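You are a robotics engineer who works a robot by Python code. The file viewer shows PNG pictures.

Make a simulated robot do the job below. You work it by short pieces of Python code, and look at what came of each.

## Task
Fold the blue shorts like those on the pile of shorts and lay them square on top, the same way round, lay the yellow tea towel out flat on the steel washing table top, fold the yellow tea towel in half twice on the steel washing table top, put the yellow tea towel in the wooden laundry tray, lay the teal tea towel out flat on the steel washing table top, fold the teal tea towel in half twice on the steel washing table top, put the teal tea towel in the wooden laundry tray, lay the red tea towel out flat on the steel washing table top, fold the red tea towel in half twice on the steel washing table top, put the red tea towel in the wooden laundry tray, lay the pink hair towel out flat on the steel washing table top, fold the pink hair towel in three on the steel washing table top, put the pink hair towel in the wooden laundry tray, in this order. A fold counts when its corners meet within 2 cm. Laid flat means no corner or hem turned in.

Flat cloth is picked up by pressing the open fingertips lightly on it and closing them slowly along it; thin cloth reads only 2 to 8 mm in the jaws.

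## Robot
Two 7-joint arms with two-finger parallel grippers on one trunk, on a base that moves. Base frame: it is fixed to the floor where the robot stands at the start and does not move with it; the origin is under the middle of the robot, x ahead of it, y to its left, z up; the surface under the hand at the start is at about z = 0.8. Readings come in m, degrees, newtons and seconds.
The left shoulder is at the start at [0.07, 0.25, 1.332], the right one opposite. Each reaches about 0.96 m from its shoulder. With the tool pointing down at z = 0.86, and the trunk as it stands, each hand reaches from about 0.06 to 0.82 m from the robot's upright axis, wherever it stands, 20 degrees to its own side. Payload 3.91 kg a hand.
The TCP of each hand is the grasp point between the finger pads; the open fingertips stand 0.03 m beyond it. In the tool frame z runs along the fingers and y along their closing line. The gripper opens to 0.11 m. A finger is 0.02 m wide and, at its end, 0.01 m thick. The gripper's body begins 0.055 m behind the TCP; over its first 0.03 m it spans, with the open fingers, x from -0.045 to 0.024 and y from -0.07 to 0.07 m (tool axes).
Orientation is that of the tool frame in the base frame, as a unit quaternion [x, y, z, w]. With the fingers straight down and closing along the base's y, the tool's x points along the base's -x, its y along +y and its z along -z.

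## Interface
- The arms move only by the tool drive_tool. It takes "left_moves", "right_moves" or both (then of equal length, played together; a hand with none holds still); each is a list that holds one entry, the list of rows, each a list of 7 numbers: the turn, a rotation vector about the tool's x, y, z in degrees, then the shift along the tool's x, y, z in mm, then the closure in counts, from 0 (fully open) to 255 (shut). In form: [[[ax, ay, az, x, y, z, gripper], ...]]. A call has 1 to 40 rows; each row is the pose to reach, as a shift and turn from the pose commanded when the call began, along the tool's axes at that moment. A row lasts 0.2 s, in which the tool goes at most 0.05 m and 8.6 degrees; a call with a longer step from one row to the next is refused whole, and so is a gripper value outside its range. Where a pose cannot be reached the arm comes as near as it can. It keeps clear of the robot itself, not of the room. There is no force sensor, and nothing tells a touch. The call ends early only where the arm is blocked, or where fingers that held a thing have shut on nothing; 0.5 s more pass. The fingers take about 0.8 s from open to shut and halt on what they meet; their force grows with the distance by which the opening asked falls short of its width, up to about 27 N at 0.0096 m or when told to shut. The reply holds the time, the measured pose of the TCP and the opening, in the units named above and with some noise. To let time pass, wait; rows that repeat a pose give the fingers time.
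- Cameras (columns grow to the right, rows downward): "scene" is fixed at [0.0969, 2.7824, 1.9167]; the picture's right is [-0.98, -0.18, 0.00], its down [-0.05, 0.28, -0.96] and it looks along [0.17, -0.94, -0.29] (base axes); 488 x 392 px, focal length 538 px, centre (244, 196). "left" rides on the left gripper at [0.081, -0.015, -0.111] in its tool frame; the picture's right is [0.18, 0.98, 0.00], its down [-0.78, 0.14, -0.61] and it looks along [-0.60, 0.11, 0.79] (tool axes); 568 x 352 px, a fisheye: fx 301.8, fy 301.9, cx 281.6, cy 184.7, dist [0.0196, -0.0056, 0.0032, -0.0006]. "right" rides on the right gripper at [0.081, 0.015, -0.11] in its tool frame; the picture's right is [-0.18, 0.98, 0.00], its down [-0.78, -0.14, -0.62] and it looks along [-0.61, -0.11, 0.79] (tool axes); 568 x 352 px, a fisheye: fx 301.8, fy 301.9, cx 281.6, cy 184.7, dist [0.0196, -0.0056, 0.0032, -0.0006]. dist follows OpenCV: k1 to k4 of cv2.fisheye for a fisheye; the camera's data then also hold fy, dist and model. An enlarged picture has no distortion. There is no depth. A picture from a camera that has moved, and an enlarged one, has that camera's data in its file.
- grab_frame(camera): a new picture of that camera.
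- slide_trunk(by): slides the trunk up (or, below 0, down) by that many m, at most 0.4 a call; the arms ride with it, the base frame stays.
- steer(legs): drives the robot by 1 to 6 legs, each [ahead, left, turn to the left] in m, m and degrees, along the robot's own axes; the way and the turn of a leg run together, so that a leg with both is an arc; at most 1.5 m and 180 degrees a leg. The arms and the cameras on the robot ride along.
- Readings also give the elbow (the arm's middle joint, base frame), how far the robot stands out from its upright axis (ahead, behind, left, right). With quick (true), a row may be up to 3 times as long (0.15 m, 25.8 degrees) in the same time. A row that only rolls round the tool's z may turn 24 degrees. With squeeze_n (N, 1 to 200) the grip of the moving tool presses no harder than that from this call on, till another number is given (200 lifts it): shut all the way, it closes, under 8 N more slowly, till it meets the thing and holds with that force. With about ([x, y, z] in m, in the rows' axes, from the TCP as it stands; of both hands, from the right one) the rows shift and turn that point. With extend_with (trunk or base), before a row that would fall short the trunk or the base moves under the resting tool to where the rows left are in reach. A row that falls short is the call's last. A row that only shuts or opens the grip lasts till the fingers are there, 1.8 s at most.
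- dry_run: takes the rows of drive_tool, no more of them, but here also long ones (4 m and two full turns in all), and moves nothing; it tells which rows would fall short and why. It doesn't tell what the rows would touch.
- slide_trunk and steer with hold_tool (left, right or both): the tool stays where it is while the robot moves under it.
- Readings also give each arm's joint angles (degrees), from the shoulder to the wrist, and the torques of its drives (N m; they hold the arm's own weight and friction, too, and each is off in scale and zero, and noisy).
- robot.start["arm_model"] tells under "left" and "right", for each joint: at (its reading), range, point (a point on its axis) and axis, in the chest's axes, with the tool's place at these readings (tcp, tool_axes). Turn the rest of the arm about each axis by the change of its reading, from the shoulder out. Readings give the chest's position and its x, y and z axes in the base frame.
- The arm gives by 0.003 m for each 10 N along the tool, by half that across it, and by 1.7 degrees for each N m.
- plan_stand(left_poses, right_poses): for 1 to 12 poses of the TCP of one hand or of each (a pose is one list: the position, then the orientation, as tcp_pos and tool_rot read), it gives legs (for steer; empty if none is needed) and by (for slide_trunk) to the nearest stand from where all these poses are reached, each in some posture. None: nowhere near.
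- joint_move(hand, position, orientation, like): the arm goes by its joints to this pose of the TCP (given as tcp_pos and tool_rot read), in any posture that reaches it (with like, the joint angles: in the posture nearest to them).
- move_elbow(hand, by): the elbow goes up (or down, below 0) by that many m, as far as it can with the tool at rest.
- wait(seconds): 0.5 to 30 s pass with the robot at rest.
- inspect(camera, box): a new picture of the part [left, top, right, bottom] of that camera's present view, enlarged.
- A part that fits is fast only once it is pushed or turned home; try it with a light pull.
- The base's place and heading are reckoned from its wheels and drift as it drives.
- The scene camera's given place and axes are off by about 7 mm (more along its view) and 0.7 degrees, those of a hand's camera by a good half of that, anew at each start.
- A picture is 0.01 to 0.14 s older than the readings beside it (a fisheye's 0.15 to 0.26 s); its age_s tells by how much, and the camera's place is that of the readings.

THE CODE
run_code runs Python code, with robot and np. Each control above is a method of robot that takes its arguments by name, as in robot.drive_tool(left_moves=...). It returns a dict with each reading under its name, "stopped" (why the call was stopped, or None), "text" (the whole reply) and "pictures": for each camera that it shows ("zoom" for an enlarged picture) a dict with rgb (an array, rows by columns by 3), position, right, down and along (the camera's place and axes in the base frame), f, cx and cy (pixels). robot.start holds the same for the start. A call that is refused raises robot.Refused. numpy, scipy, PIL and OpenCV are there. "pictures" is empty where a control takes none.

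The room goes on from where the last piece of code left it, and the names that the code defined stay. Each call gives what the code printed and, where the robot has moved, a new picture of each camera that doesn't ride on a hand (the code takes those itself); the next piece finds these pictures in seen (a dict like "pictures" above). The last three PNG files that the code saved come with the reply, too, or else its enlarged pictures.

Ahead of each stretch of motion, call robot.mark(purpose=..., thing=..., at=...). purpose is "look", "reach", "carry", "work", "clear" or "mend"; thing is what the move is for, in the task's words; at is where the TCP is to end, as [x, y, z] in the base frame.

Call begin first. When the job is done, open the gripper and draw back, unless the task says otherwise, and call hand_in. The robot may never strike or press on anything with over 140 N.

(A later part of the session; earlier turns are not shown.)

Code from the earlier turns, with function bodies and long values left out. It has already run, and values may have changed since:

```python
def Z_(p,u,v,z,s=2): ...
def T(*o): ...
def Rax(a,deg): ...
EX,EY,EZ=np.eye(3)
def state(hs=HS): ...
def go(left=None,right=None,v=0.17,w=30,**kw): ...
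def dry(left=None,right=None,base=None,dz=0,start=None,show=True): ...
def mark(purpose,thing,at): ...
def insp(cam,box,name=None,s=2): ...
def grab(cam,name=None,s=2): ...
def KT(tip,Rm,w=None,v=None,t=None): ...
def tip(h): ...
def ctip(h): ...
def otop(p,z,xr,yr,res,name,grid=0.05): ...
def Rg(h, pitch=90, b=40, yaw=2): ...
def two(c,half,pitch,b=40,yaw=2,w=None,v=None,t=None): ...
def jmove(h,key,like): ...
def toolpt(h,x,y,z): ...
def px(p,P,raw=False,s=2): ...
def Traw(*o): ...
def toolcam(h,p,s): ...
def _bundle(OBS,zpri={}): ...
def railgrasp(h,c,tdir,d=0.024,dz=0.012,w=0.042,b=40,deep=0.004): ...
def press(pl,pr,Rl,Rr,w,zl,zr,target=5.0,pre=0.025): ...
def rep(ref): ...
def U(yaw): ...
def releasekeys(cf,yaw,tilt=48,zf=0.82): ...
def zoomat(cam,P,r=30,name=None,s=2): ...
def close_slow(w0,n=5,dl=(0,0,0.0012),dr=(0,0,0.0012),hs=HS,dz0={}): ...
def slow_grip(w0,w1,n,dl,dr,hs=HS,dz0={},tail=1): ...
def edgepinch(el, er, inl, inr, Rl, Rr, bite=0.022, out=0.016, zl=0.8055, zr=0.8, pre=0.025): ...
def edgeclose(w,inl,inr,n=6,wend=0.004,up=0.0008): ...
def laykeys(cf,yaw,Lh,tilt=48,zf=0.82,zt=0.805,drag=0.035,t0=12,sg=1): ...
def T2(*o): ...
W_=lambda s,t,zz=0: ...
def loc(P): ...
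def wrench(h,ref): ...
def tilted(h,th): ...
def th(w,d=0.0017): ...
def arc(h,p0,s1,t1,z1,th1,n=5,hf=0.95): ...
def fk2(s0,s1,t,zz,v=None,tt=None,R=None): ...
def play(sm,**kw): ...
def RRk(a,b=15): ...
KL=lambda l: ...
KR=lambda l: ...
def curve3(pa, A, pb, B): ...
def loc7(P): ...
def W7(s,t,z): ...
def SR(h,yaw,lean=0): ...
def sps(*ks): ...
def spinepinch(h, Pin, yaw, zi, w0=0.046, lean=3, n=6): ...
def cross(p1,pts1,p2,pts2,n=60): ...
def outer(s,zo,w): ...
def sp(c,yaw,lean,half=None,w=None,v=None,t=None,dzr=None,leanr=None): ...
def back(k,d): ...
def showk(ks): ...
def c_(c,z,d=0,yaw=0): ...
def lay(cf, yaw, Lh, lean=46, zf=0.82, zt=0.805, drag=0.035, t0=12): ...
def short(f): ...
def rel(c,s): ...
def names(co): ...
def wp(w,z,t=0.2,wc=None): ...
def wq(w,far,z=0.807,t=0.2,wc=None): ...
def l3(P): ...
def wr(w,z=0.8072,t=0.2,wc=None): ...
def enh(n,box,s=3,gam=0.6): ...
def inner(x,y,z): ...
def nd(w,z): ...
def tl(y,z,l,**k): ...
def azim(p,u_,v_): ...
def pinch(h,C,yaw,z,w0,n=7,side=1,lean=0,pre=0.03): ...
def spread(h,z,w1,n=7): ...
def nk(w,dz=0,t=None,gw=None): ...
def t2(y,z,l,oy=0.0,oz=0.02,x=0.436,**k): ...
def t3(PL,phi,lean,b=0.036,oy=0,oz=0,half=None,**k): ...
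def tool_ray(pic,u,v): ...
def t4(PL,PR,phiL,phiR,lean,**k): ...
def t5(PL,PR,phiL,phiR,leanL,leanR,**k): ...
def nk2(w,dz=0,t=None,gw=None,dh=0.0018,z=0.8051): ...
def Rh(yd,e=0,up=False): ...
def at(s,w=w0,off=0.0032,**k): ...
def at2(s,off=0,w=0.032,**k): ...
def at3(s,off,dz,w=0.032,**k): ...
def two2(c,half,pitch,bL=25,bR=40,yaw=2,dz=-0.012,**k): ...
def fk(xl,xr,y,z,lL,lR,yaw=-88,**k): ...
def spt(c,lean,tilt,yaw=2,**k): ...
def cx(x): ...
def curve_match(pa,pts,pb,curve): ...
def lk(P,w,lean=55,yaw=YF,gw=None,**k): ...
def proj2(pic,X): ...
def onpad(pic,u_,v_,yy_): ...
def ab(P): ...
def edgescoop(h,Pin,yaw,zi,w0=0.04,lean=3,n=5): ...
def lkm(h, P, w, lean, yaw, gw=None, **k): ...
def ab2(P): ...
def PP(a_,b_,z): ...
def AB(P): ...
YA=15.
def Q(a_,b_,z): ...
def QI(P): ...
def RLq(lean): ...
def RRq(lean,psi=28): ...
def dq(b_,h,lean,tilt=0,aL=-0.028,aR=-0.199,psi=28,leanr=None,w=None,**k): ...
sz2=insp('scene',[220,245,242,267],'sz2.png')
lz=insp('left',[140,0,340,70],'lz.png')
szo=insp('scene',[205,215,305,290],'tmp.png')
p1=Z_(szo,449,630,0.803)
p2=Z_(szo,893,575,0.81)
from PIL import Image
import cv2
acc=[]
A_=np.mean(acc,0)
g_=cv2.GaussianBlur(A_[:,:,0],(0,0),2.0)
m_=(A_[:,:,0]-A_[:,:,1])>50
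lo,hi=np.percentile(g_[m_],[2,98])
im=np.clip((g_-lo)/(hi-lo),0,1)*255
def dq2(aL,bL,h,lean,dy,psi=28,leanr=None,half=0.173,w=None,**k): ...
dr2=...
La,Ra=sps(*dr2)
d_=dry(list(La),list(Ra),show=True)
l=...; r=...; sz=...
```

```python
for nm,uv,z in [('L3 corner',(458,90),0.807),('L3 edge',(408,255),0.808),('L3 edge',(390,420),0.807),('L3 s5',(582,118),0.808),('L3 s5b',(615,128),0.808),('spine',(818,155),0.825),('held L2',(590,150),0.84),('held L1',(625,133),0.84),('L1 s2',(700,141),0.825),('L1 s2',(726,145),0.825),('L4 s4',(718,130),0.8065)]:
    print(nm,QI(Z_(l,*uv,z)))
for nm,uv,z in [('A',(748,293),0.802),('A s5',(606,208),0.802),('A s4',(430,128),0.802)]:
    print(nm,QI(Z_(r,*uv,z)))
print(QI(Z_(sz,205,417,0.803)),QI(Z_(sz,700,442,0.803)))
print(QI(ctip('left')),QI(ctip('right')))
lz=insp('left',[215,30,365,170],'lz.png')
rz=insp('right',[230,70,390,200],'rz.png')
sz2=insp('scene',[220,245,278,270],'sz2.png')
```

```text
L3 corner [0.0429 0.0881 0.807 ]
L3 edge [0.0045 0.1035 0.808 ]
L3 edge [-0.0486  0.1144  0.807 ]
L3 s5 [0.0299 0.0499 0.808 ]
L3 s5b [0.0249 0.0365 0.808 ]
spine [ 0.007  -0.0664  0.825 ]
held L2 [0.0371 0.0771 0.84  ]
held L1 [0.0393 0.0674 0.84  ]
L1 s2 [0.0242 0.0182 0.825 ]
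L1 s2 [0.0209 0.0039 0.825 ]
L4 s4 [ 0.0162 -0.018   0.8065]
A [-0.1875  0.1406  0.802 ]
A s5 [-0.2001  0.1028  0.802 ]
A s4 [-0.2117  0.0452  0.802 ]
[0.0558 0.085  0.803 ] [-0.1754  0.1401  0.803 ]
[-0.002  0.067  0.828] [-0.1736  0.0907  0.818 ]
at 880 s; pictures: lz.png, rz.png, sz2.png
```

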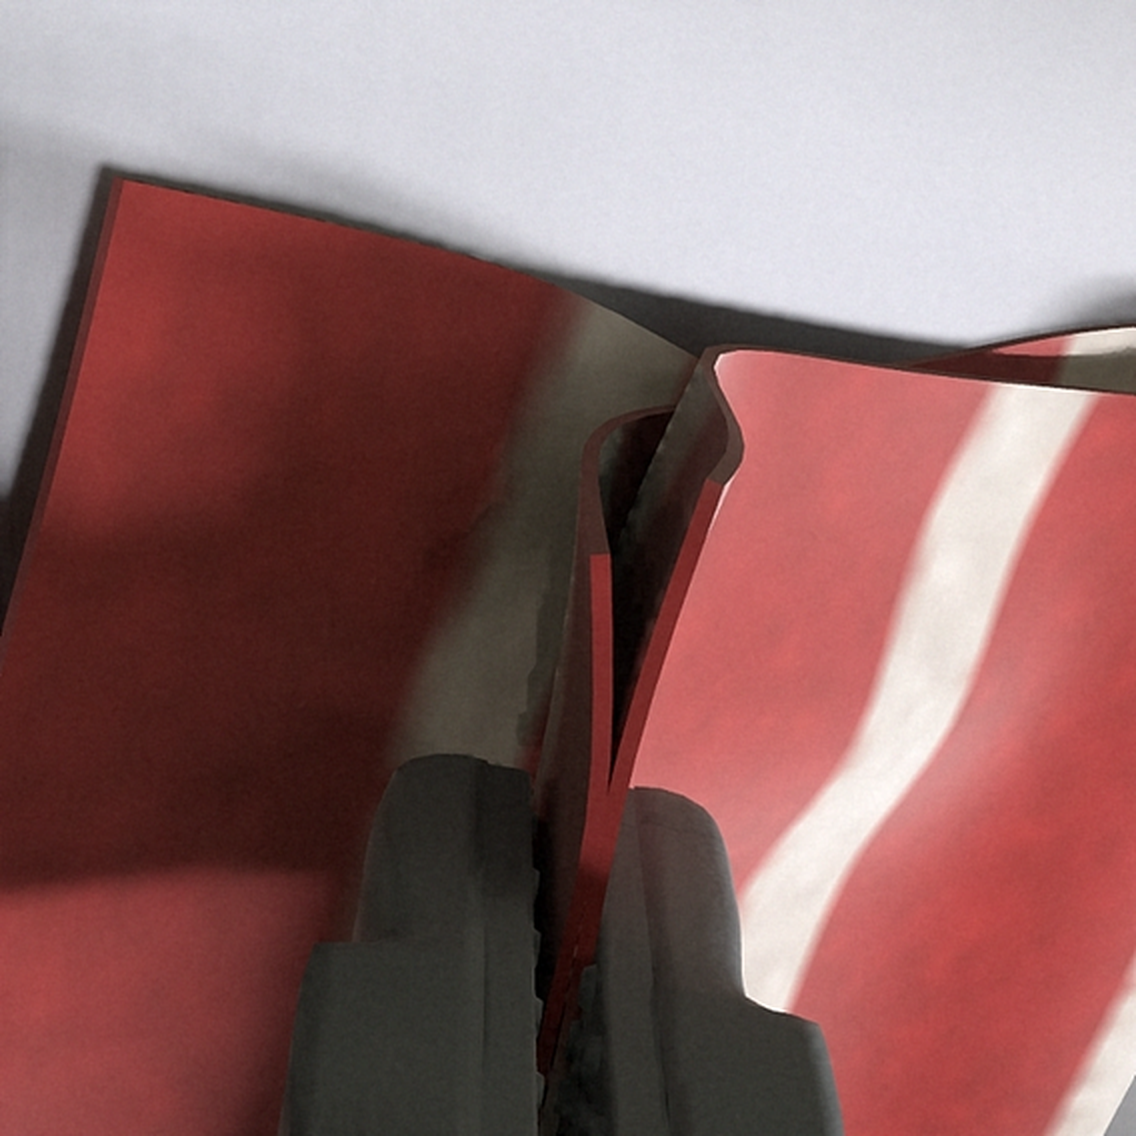

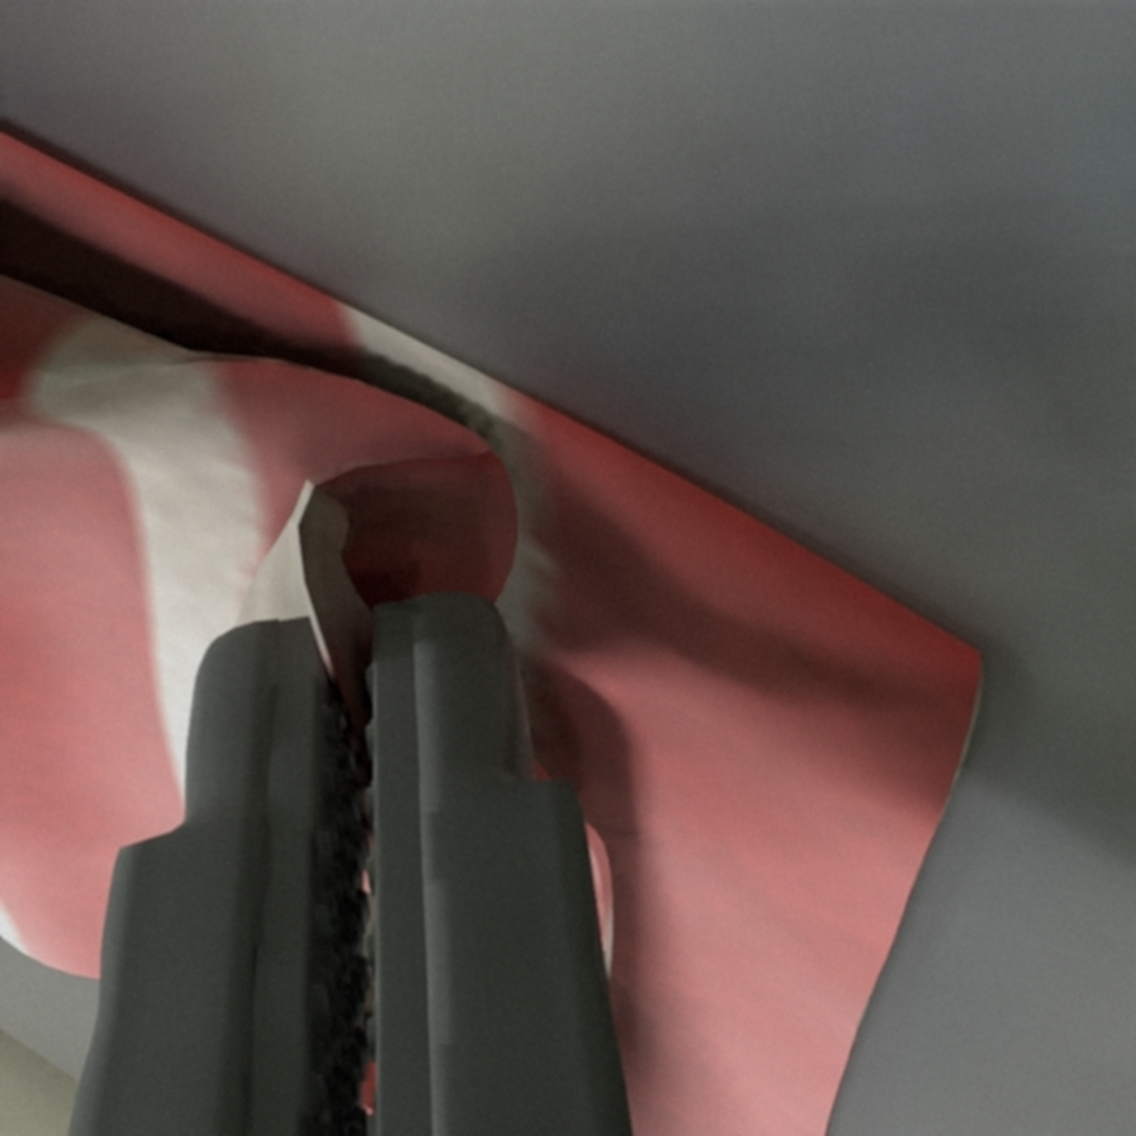

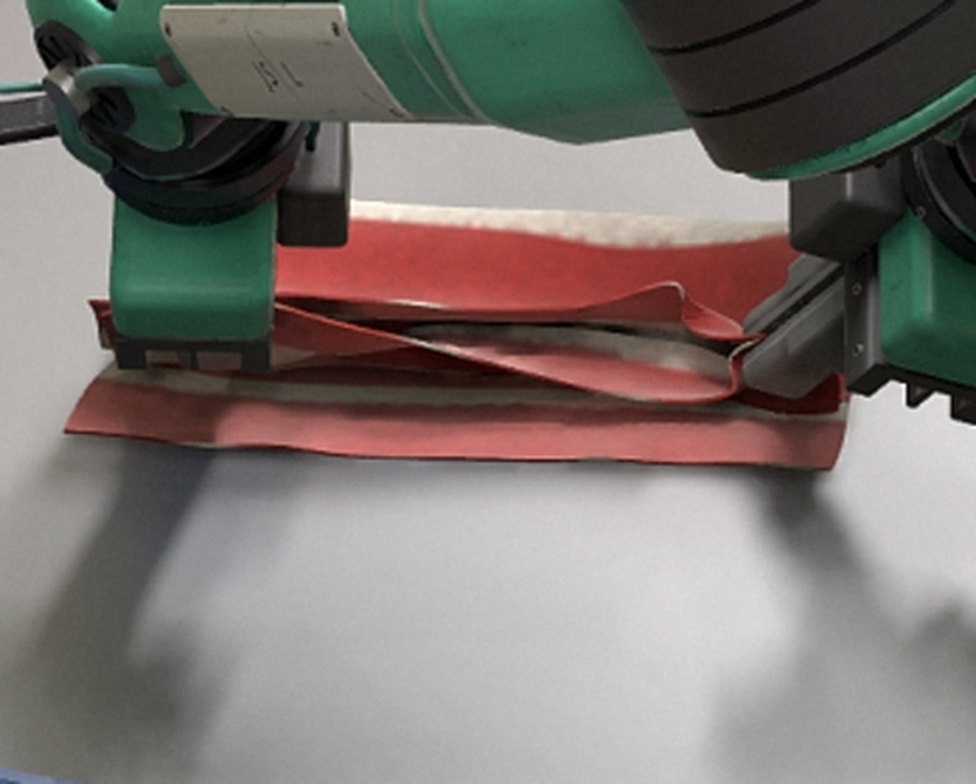

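```python
def dq3(PLab,PRab,lean,leanr,dyL,dyR,psi,w=None,**k):
    return (KT(Q(*PLab),Rax(EZ,dyL)@RLq(lean),w=w,**k),KT(Q(*PRab),Rax(EZ,dyR)@RRq(leanr,psi),w=w,**k))
ks=[dq3((0.0,0.066,0.834),(-0.170,0.100,0.834),41,36,-9,-11,32,t=0.6),dq3((0.002,0.067,0.827),(-0.168,0.108,0.819),43,39,-12,-13,34,t=0.8)]
La,Ra=sps(*ks)
print(np.linalg.norm(Q(0.002,0.067,0.82)-Q(-0.168,0.108,0.818)))
Rm=Rax(EZ,-13)@RRq(39,34); tip_=Q(-0.168,0.108,0.819)
print('lowest body',min((tip_+Rm@np.array([x,y,z]))[2] for x in(-0.045,0.024) for y in(-0.07,0.07) for z in(-0.085,)),'cam',tip_+Rm@np.array([0.081,0.015,-0.14]))
d_=dry(list(La),list(Ra),show=True)
```

```text
0.17488567694353935
lowest body 0.8192818565875423 cam [0.2375 0.2619 0.8646]
7 rows: every row is in reach
at 880 s; pictures: scene
```

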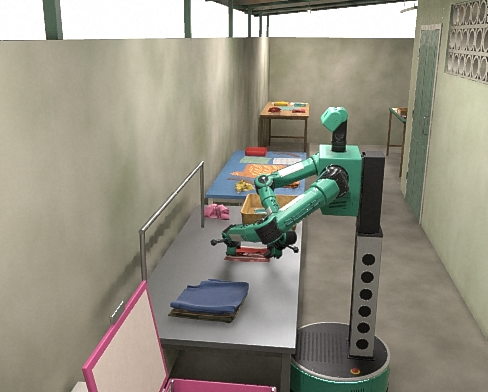

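```python
mark('work','red tea towel',Q(-0.168,0.108,0.819))
r_=go(list(La),list(Ra))
state()
l=grab('left','l.png'); r=grab('right','r.png')
sz2=insp('scene',[220,245,278,270],'sz2.png')
```

```text
left p [0.5587 0.2349 0.8496] dev mm [ 0.2 -0.7  0.7] rot 0.2 w 0.0027 q [  59.   40.  -88.   89.  103.  -42. -148.] elb [0.33 0.62 1.11]
right p [0.3673 0.2258 0.8385] dev mm [-0.2 -0.   0.2] rot 0.3 w 0.0027 q [  71.  -19. -126.   89.   56. -110.  108.] elb [0.42 0.03 1.14]
t 881.9 chest [-0.0003, 0.1217, 1.2734] base [-0.0049, 0.1216, 1.0]
at 882 s; pictures: scene, l.png, r.png, sz2.png
```

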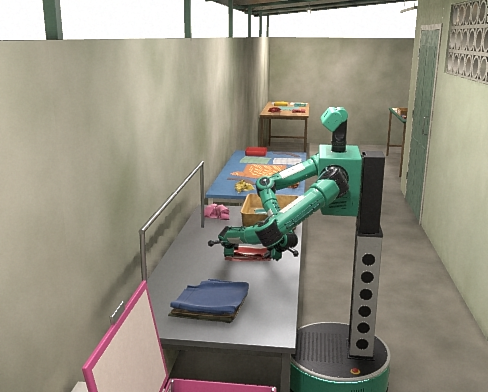

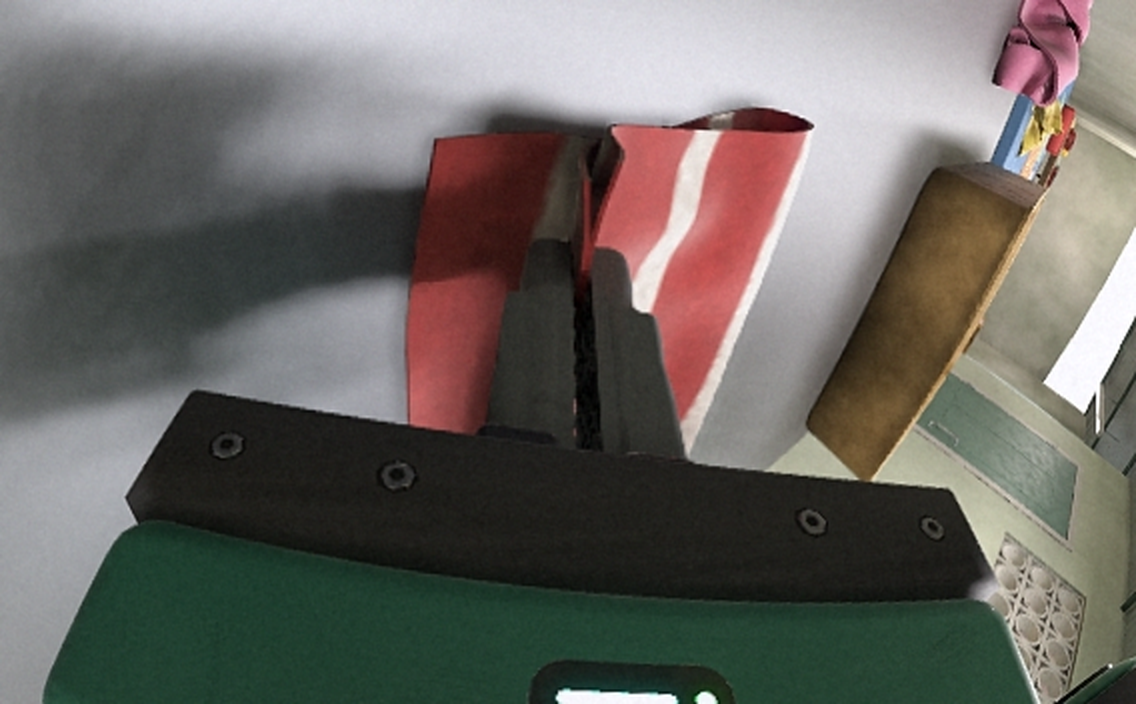

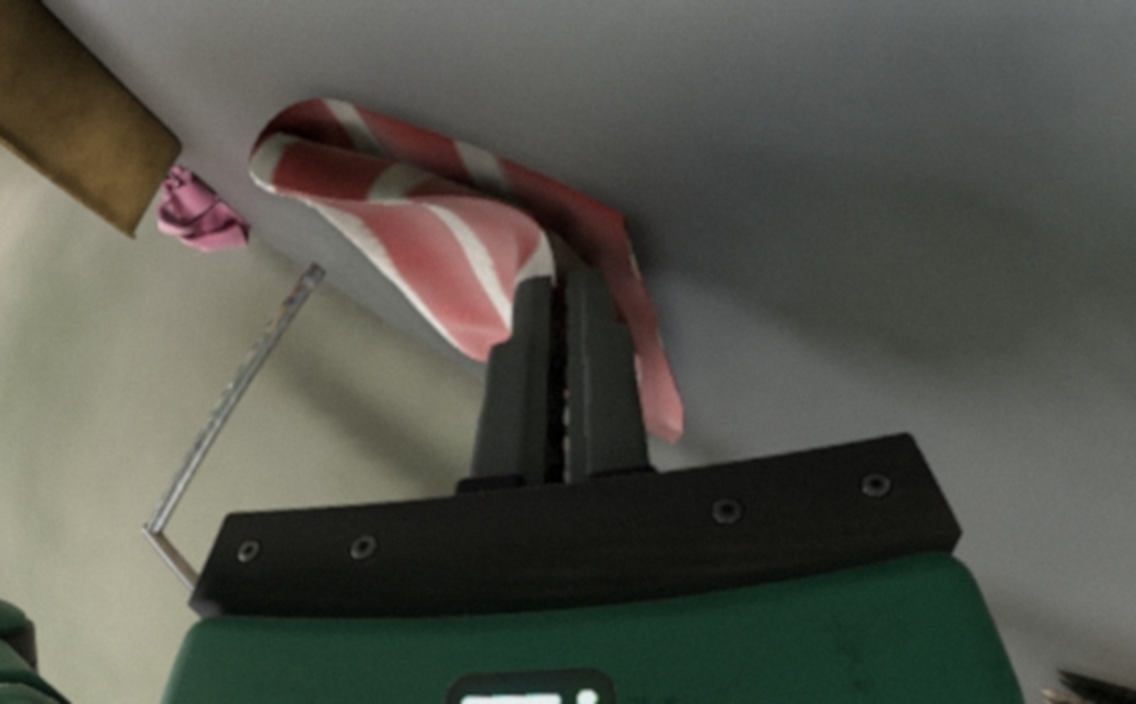

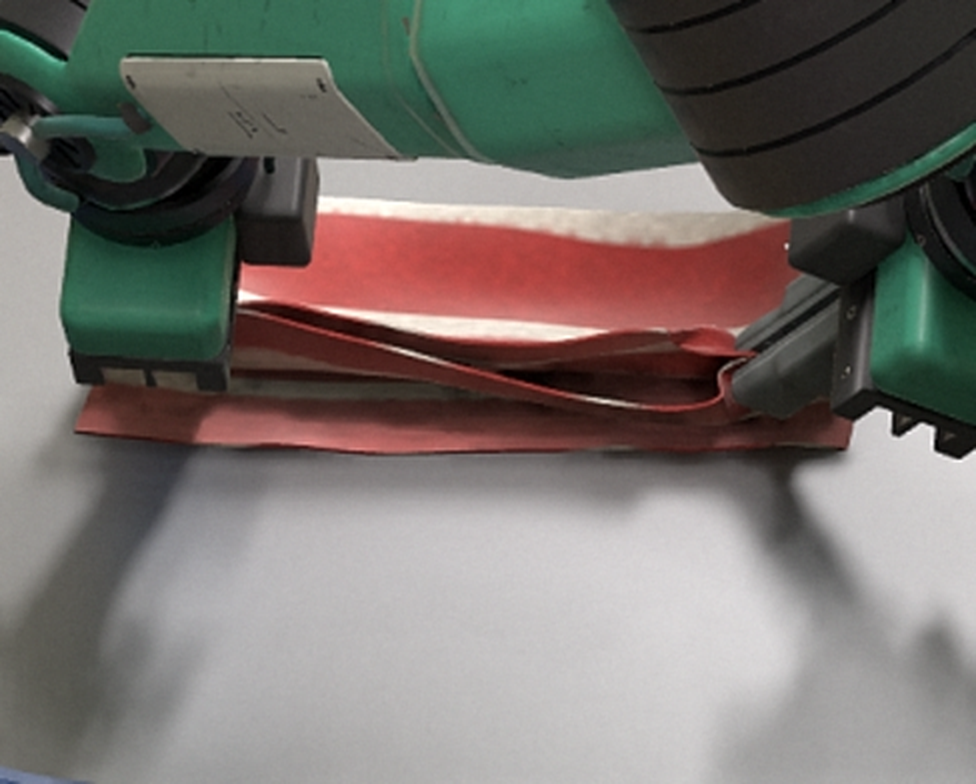

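```python
for nm,uv,z in [('L3 corner',(435,138),0.807),('L3 edge',(409,290),0.808),('L3 edge',(409,425),0.807),('L3 s5',(564,137),0.808),('spine',(812,127),0.825),('held L2',(585,190),0.84),('held L1',(622,155),0.84),('L4 s4',(715,115),0.8065)]:
    print(nm,QI(Z_(l,*uv,z)))
for nm,uv,z in [('A',(625,217),0.802),('A s5',(495,156),0.802),('A s4',(350,102),0.802),('L3c',(677,443),0.801)]:
    print(nm,QI(Z_(r,*uv,z)))
print(QI(Z_(sz2,75,433,0.803)),QI(Z_(sz2,847,449,0.803)))
print(QI(ctip('left')),QI(ctip('right')))
lz=insp('left',[205,30,365,170],'lz.png')
rz=insp('right',[210,60,370,200],'rz.png')
```

```text
L3 corner [0.0401 0.0912 0.807 ]
L3 edge [0.0038 0.104  0.808 ]
L3 edge [-0.0435  0.1123  0.807 ]
L3 s5 [0.0291 0.053  0.808 ]
spine [ 0.012  -0.0631  0.825 ]
held L2 [0.0347 0.0764 0.84  ]
held L1 [0.0397 0.0659 0.84  ]
L4 s4 [ 0.0184 -0.0201  0.8065]
A [-0.1943  0.1259  0.802 ]
A s5 [-0.2044  0.0887  0.802 ]
A s4 [-0.2157  0.031   0.802 ]
L3c [0.0377 0.0938 0.801 ]
[0.0529 0.0871 0.803 ] [-0.1819  0.1251  0.803 ]
[0.002 0.067 0.827] [-0.168  0.108  0.819]
at 882 s; pictures: lz.png, rz.png
```

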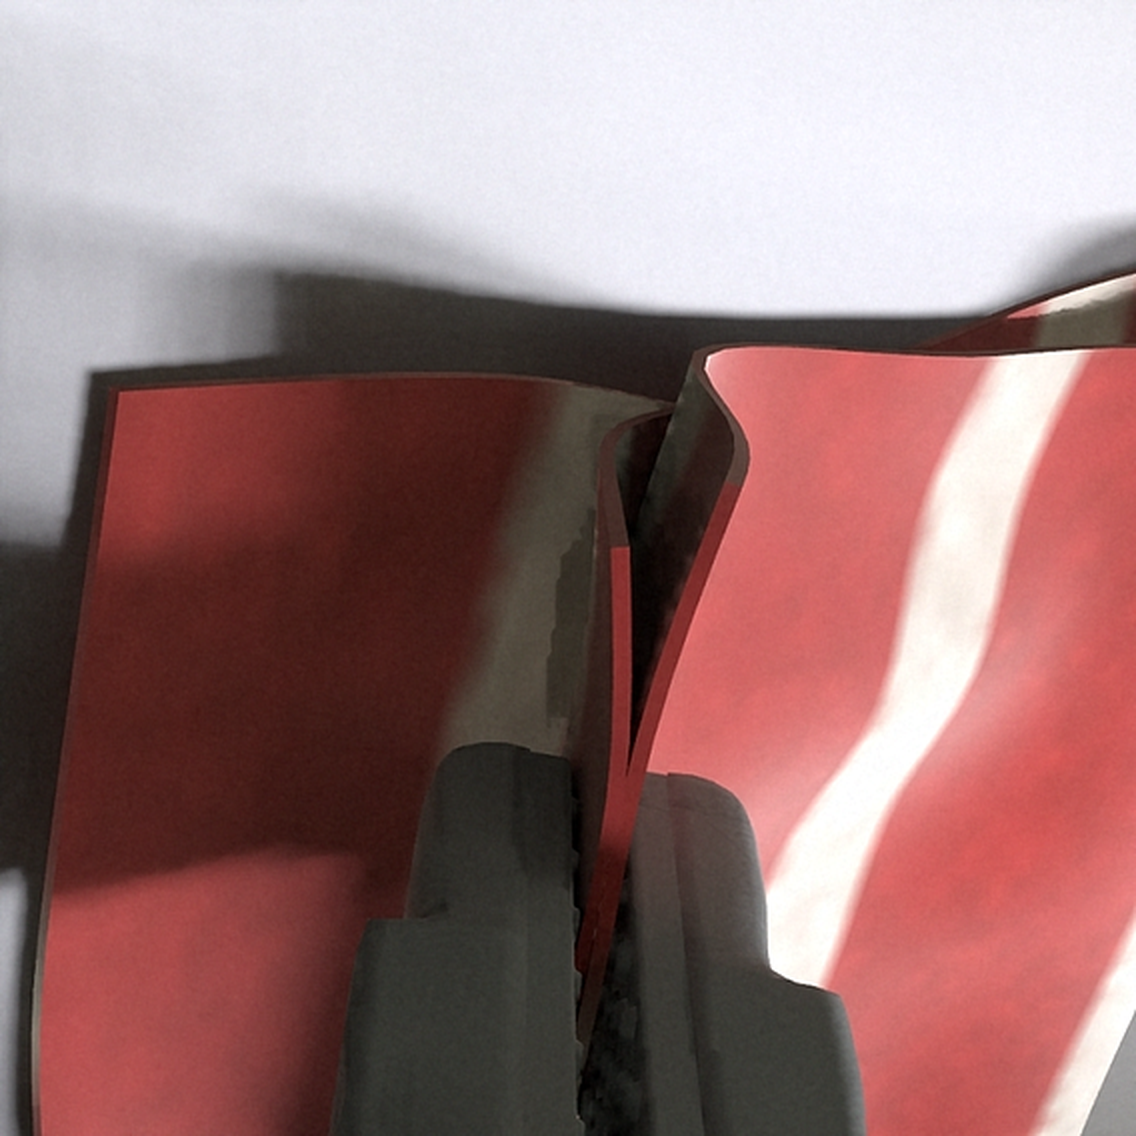

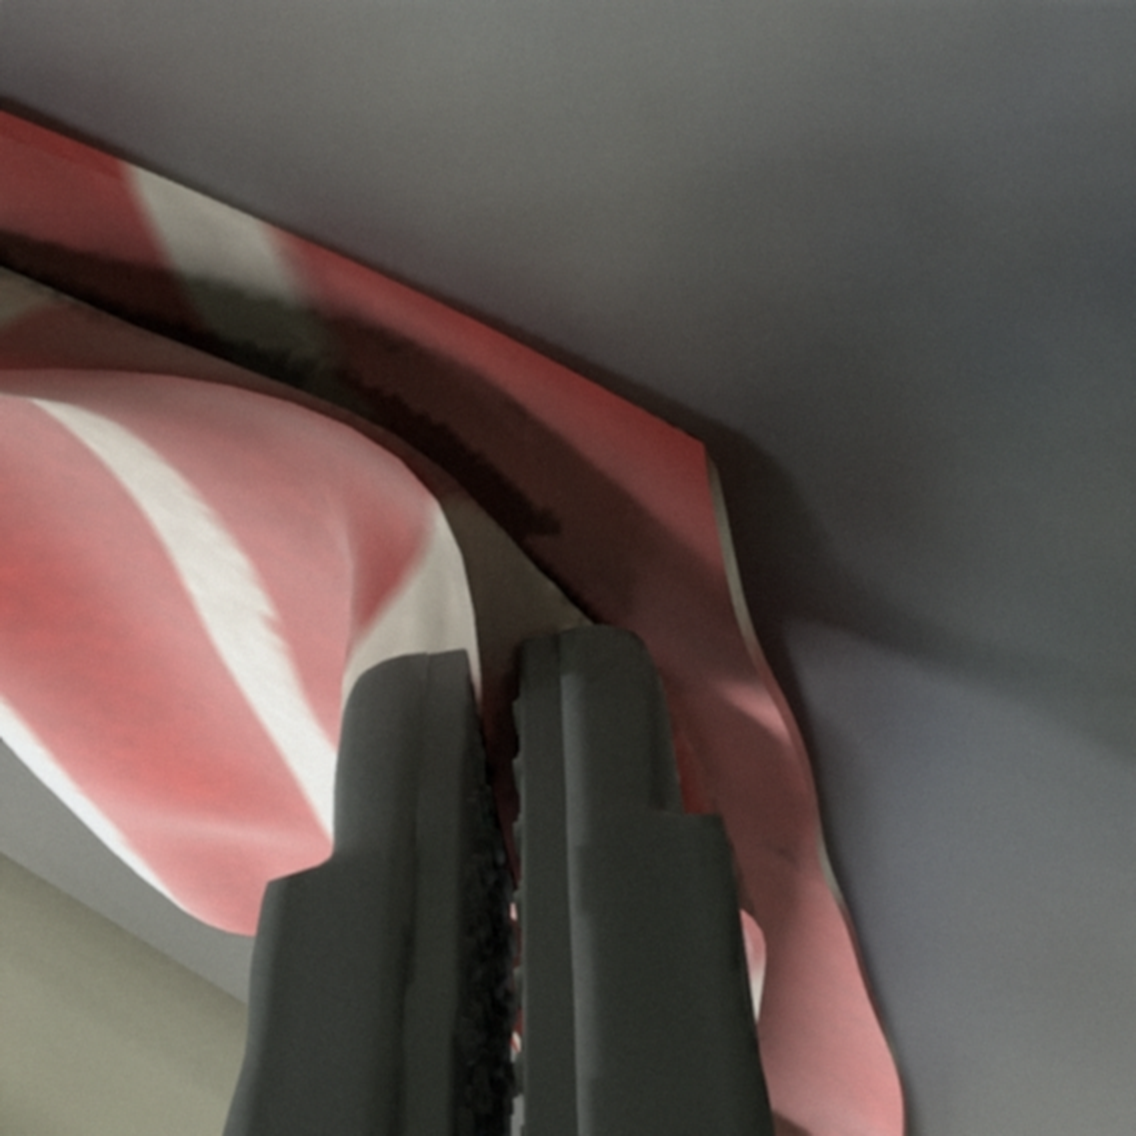

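```python
dR=Rax(EZ,-13)@RRq(39,34); fz=dR[:,2].copy(); fz[2]=0; fz/=np.linalg.norm(fz); print(np.round([fz@U(YA),fz@U(YA+90)],2))
ks=[dq3((-0.003,0.068,0.833),(-0.173,0.103,0.826),43,38,-12,-13,34,t=0.4),dq3((-0.005,0.070,0.827),(-0.175,0.102,0.819),44,39,-12,-13,34,t=0.6),
    dq3((-0.005,0.070,0.828),(-0.175,0.102,0.820),44,39,-12,-13,34,w=0.022,t=0.6),
    dq3((0.001,0.090,0.830),(-0.192,0.116,0.823),44,37,-12,-13,33,w=0.022,t=0.8),
    dq3((0.008,0.112,0.845),(-0.205,0.128,0.842),38,28,-12,-12,26,w=0.024,t=0.6),
    dq3((0.008,0.095,0.89),(-0.195,0.108,0.888),15,8,-10,-10,8,w=0.045,t=0.8)]
La,Ra=sps(*ks)
d_=dry(list(La),list(Ra),show=True)
```

```text
[ 0.56 -0.83]
20 rows: every row is in reach
at 882 s; pictures: scene
```

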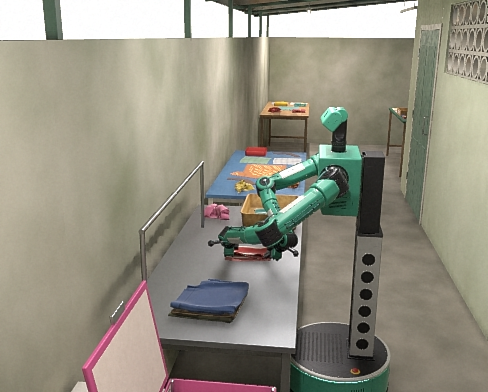

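```python
mark('work','red tea towel',Q(-0.005,0.070,0.827))
r_=go(list(La[:2]),list(Ra[:2]))
l0=grab('left'); r0=grab('right')
mark('clear','red tea towel',Q(0.008,0.095,0.89))
r_=go(list(La[2:]),list(Ra[2:]))
state()
l=grab('left','l.png'); r=grab('right','r.png')
sz=insp('scene',[210,228,290,280],'sz.png')
```

```text
left p [0.5572 0.2505 0.9196] dev mm [-0.3 -1.   0.6] rot 0.4 w 0.0452 q [  78.   36.  -99.   98.   84.  -62. -115.] elb [0.38 0.6  1.2 ]
right p [0.3545 0.2078 0.9178] dev mm [0.3 0.2 0.4] rot 0.3 w 0.0449 q [  73.    3. -103.  110.   64.  -93.  107.] elb [ 0.45 -0.12  1.16]
t 887.1 chest [0.0001, 0.1205, 1.2758] base [-0.0049, 0.1216, 1.1]
at 887 s; pictures: scene, l.png, r.png, sz.png
```

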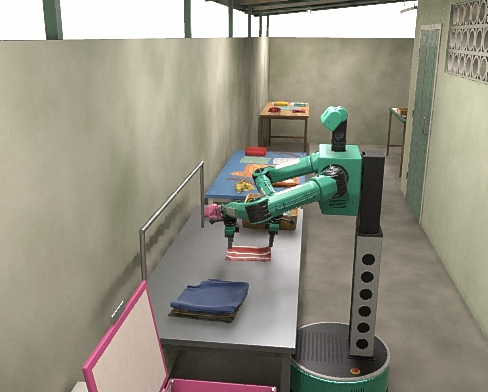

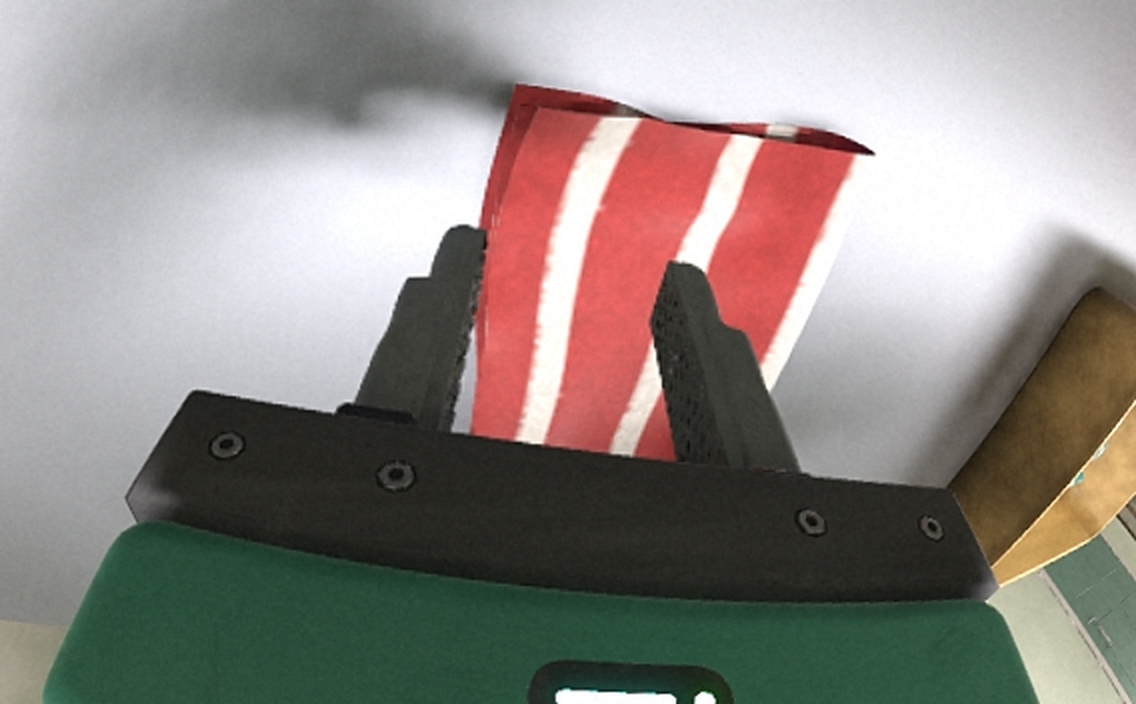

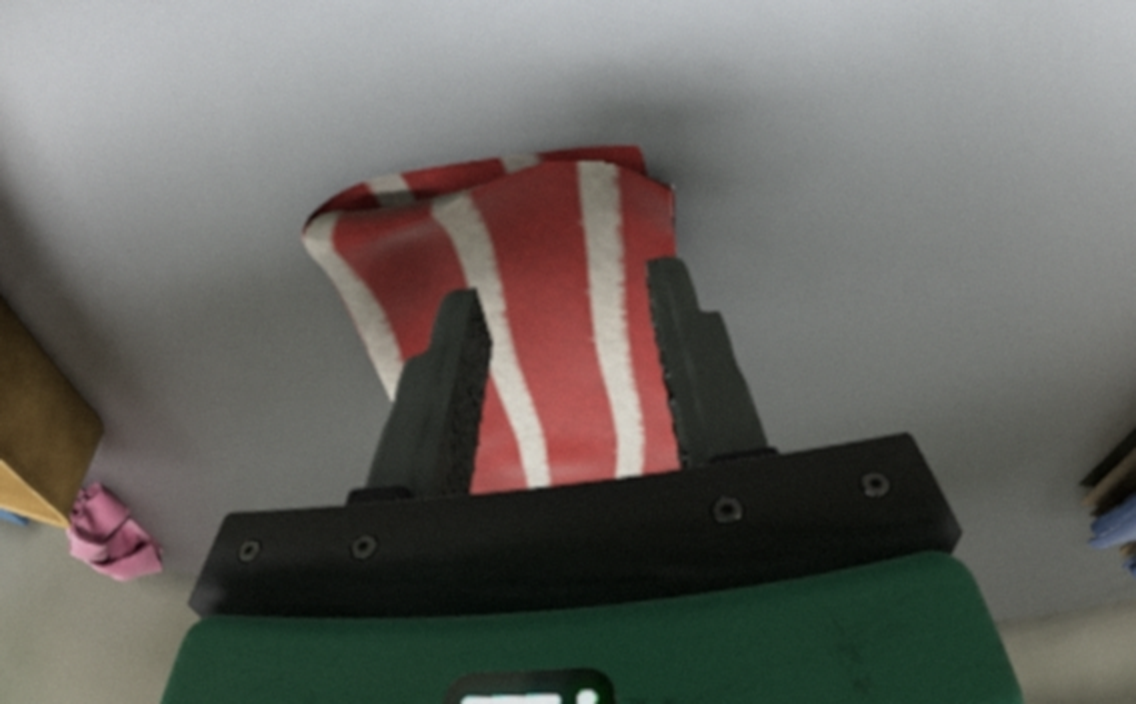

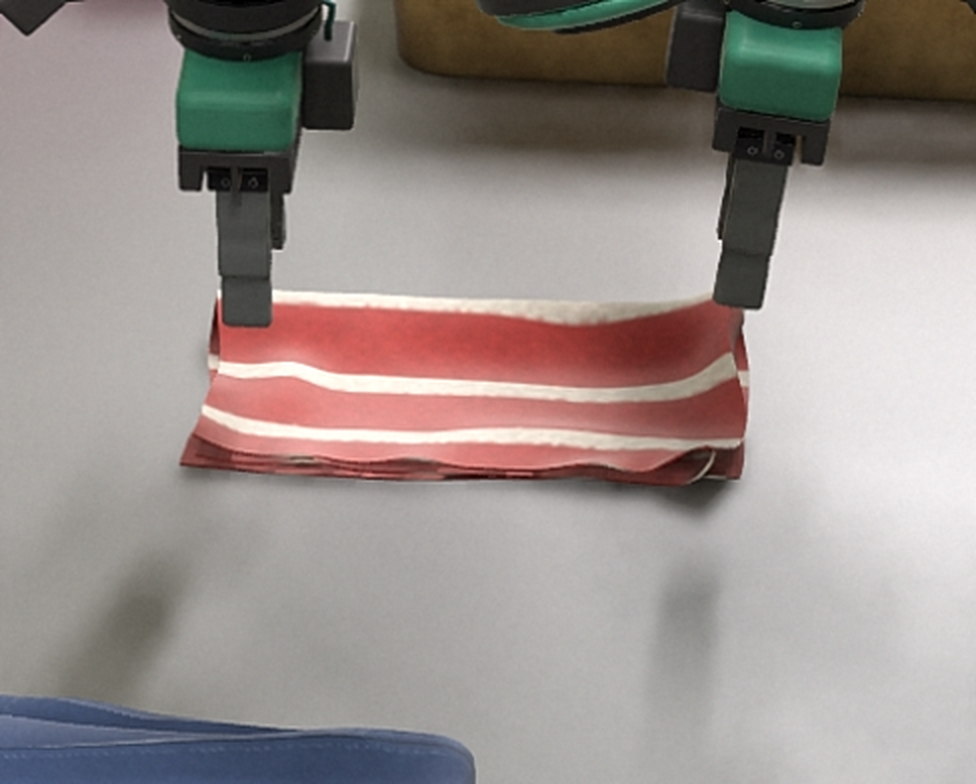

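```python
lz=insp('left',[235,25,315,95],'lz.png')
rz=insp('right',[275,55,355,135],'rz.png')
sz2=insp('scene',[221,255,241,272],'sz2.png')
```

```text
at 887 s; pictures: lz.png, rz.png, sz2.png
```

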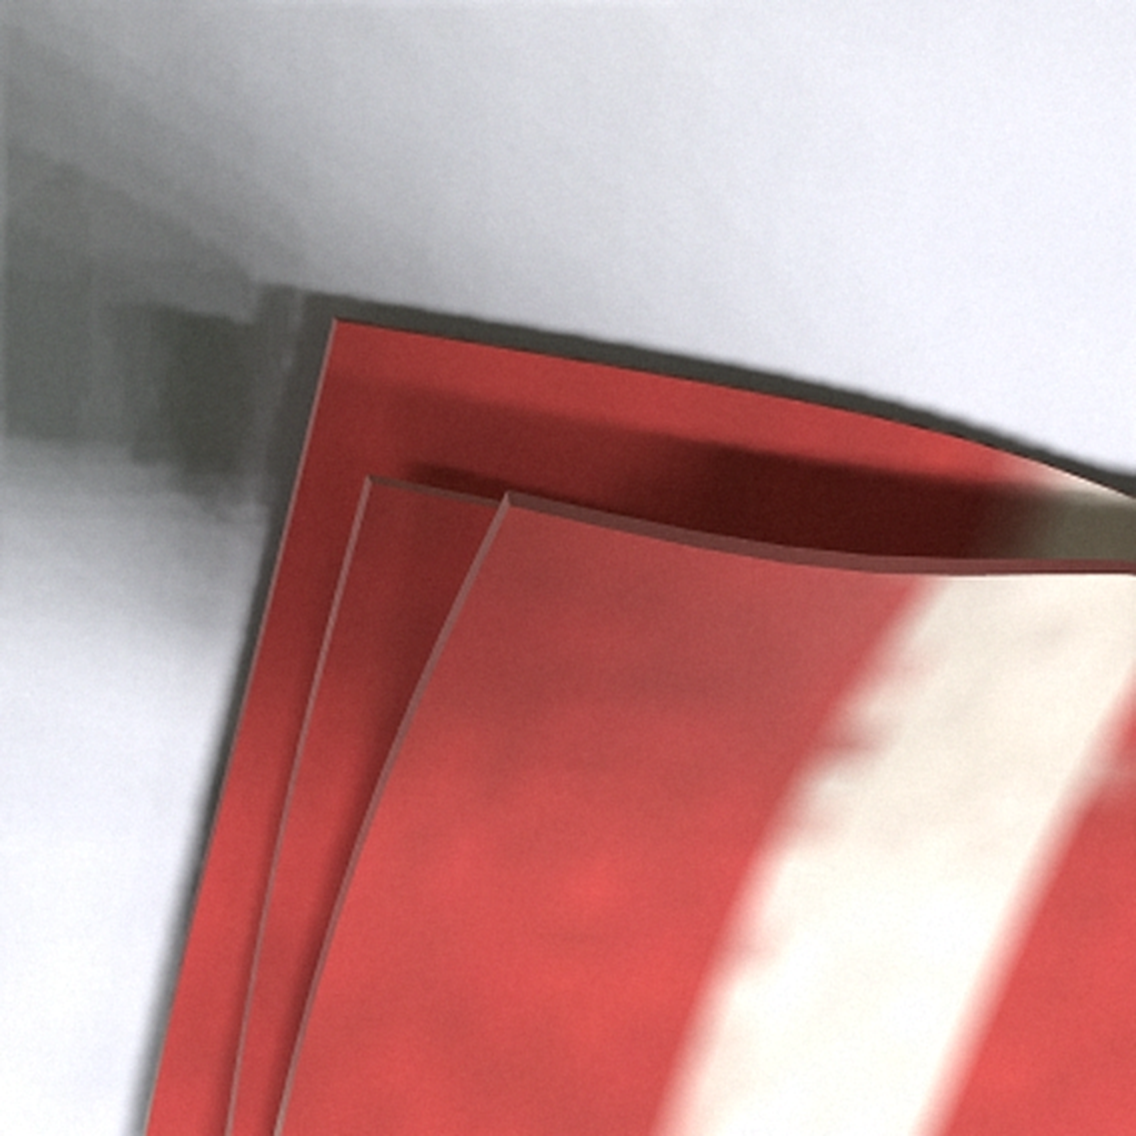

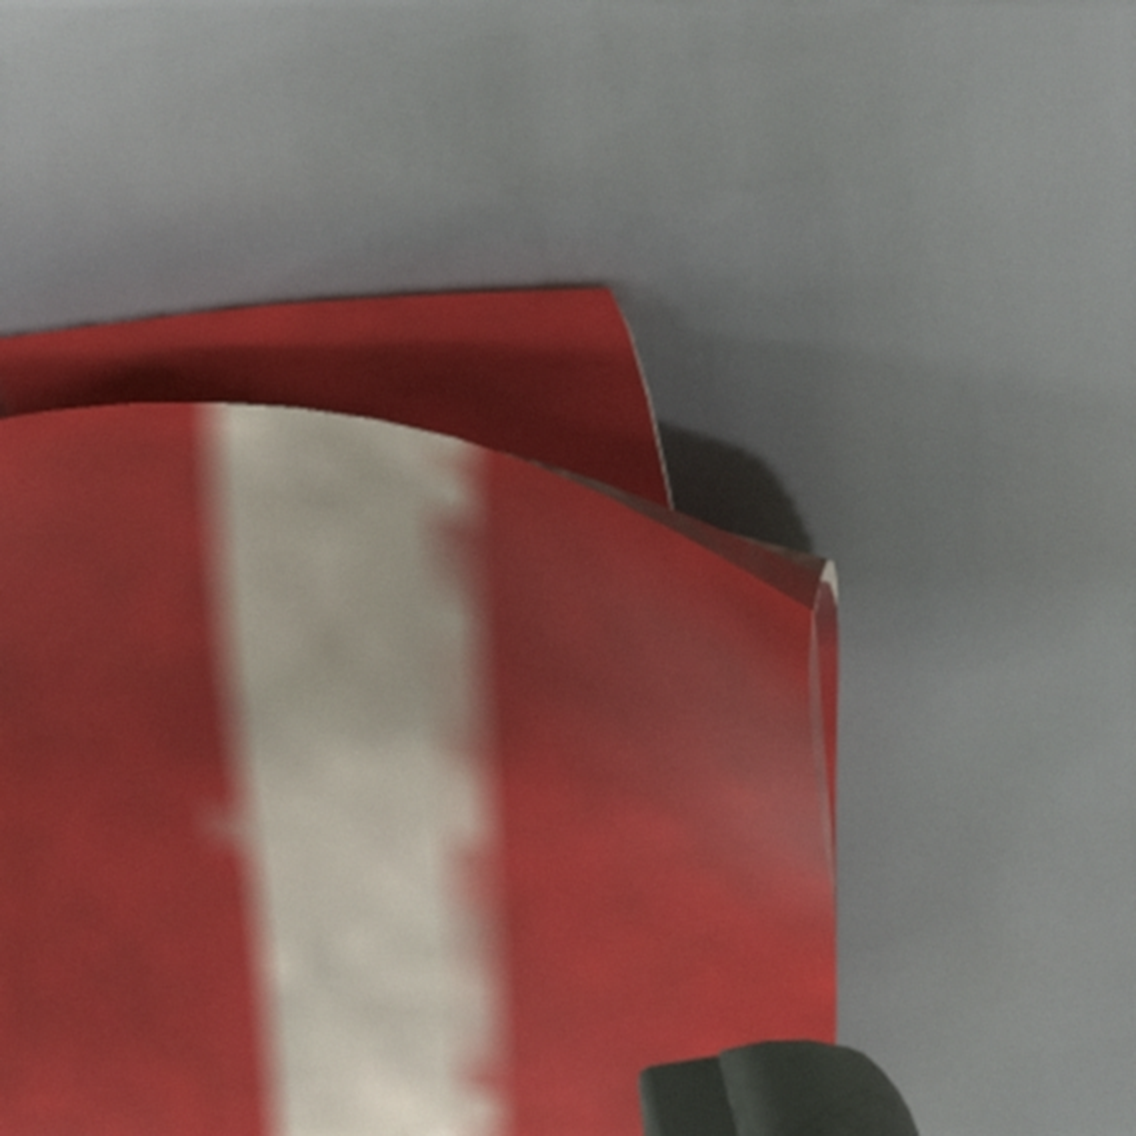

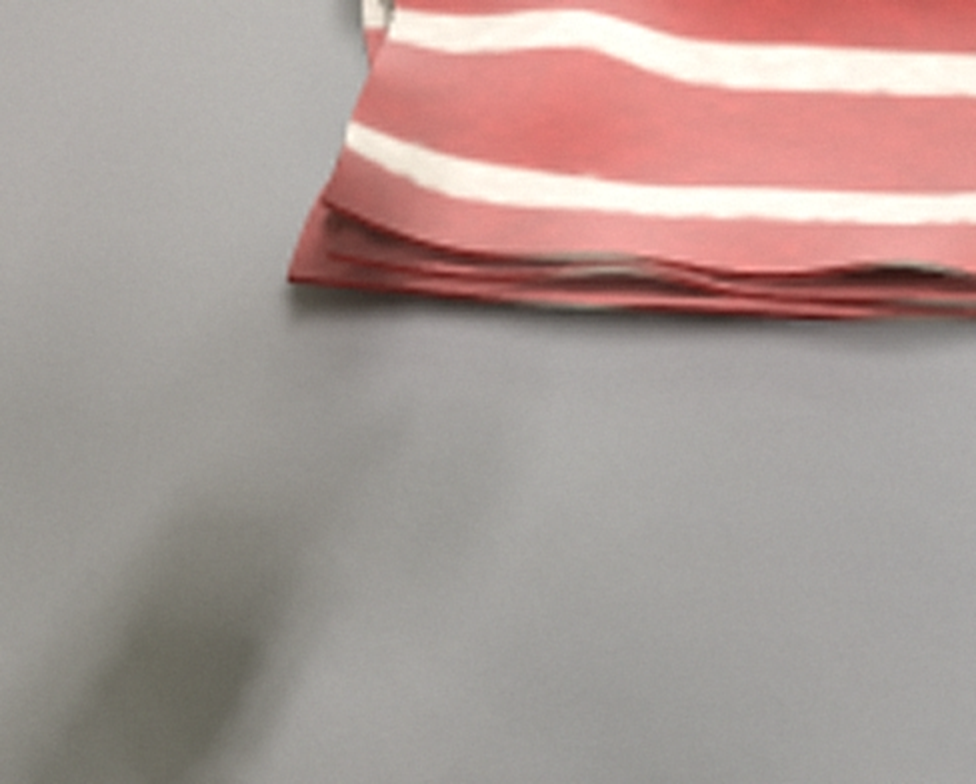

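```python
k3=Z_(lz,335,320,0.808); k2=Z_(lz,370,478,0.8115); k1=Z_(lz,507,494,0.818)
print(QI(k3),QI(k2),QI(k1)); print([round(float(np.linalg.norm(p-q)),4) for p,q in [(k3,k2),(k3,k1),(k2,k1)]])
for p,q in [((335,320),(290,280)),((370,478),(328,255)),((507,494),(322,202))]: print(QI(T((lz,*p),(sz2,*q))[0]))
kA=Z_(rz,610,290,0.802); kB=Z_(rz,828,565,0.812); print(QI(kA),QI(kB),np.linalg.norm(kA-kB), QI(T((rz,828,565),(sz,712,460))[0]),QI(T((rz,610,290),(sz,743,476))[0]))
print('spine',QI(Z_(l,874,154,0.82)),QI(Z_(r,304,232,0.815)),QI(Z_(r,392,400,0.815)),QI(Z_(l,775,385,0.82)))
otop(l,0.812,(0.32,0.66),(0.0,0.34),0.0004,'o1.png',0.02)
otop(r,0.807,(0.32,0.66),(0.0,0.34),0.0004,'o2.png',0.02)
```

```text
[0.0376 0.0929 0.808 ] [0.031  0.0921 0.8115] [0.0316 0.0864 0.818 ]
[0.0076, 0.0134, 0.0087]
[0.0446 0.0933 0.8069]
[0.0383 0.0928 0.8111]
[0.0389 0.0872 0.818 ]
[-0.1955  0.1276  0.802 ] [-0.1805  0.1368  0.812 ] 0.02016868363119391 [-0.1746  0.1347  0.8117] [-0.1893  0.1253  0.8001]
spine [ 0.011  -0.0654  0.82  ] [-0.2093 -0.0207  0.815 ] [-0.0967 -0.0416  0.815 ] [-0.1217 -0.0425  0.82  ]
at 887 s; pictures: o1.png, o2.png
```

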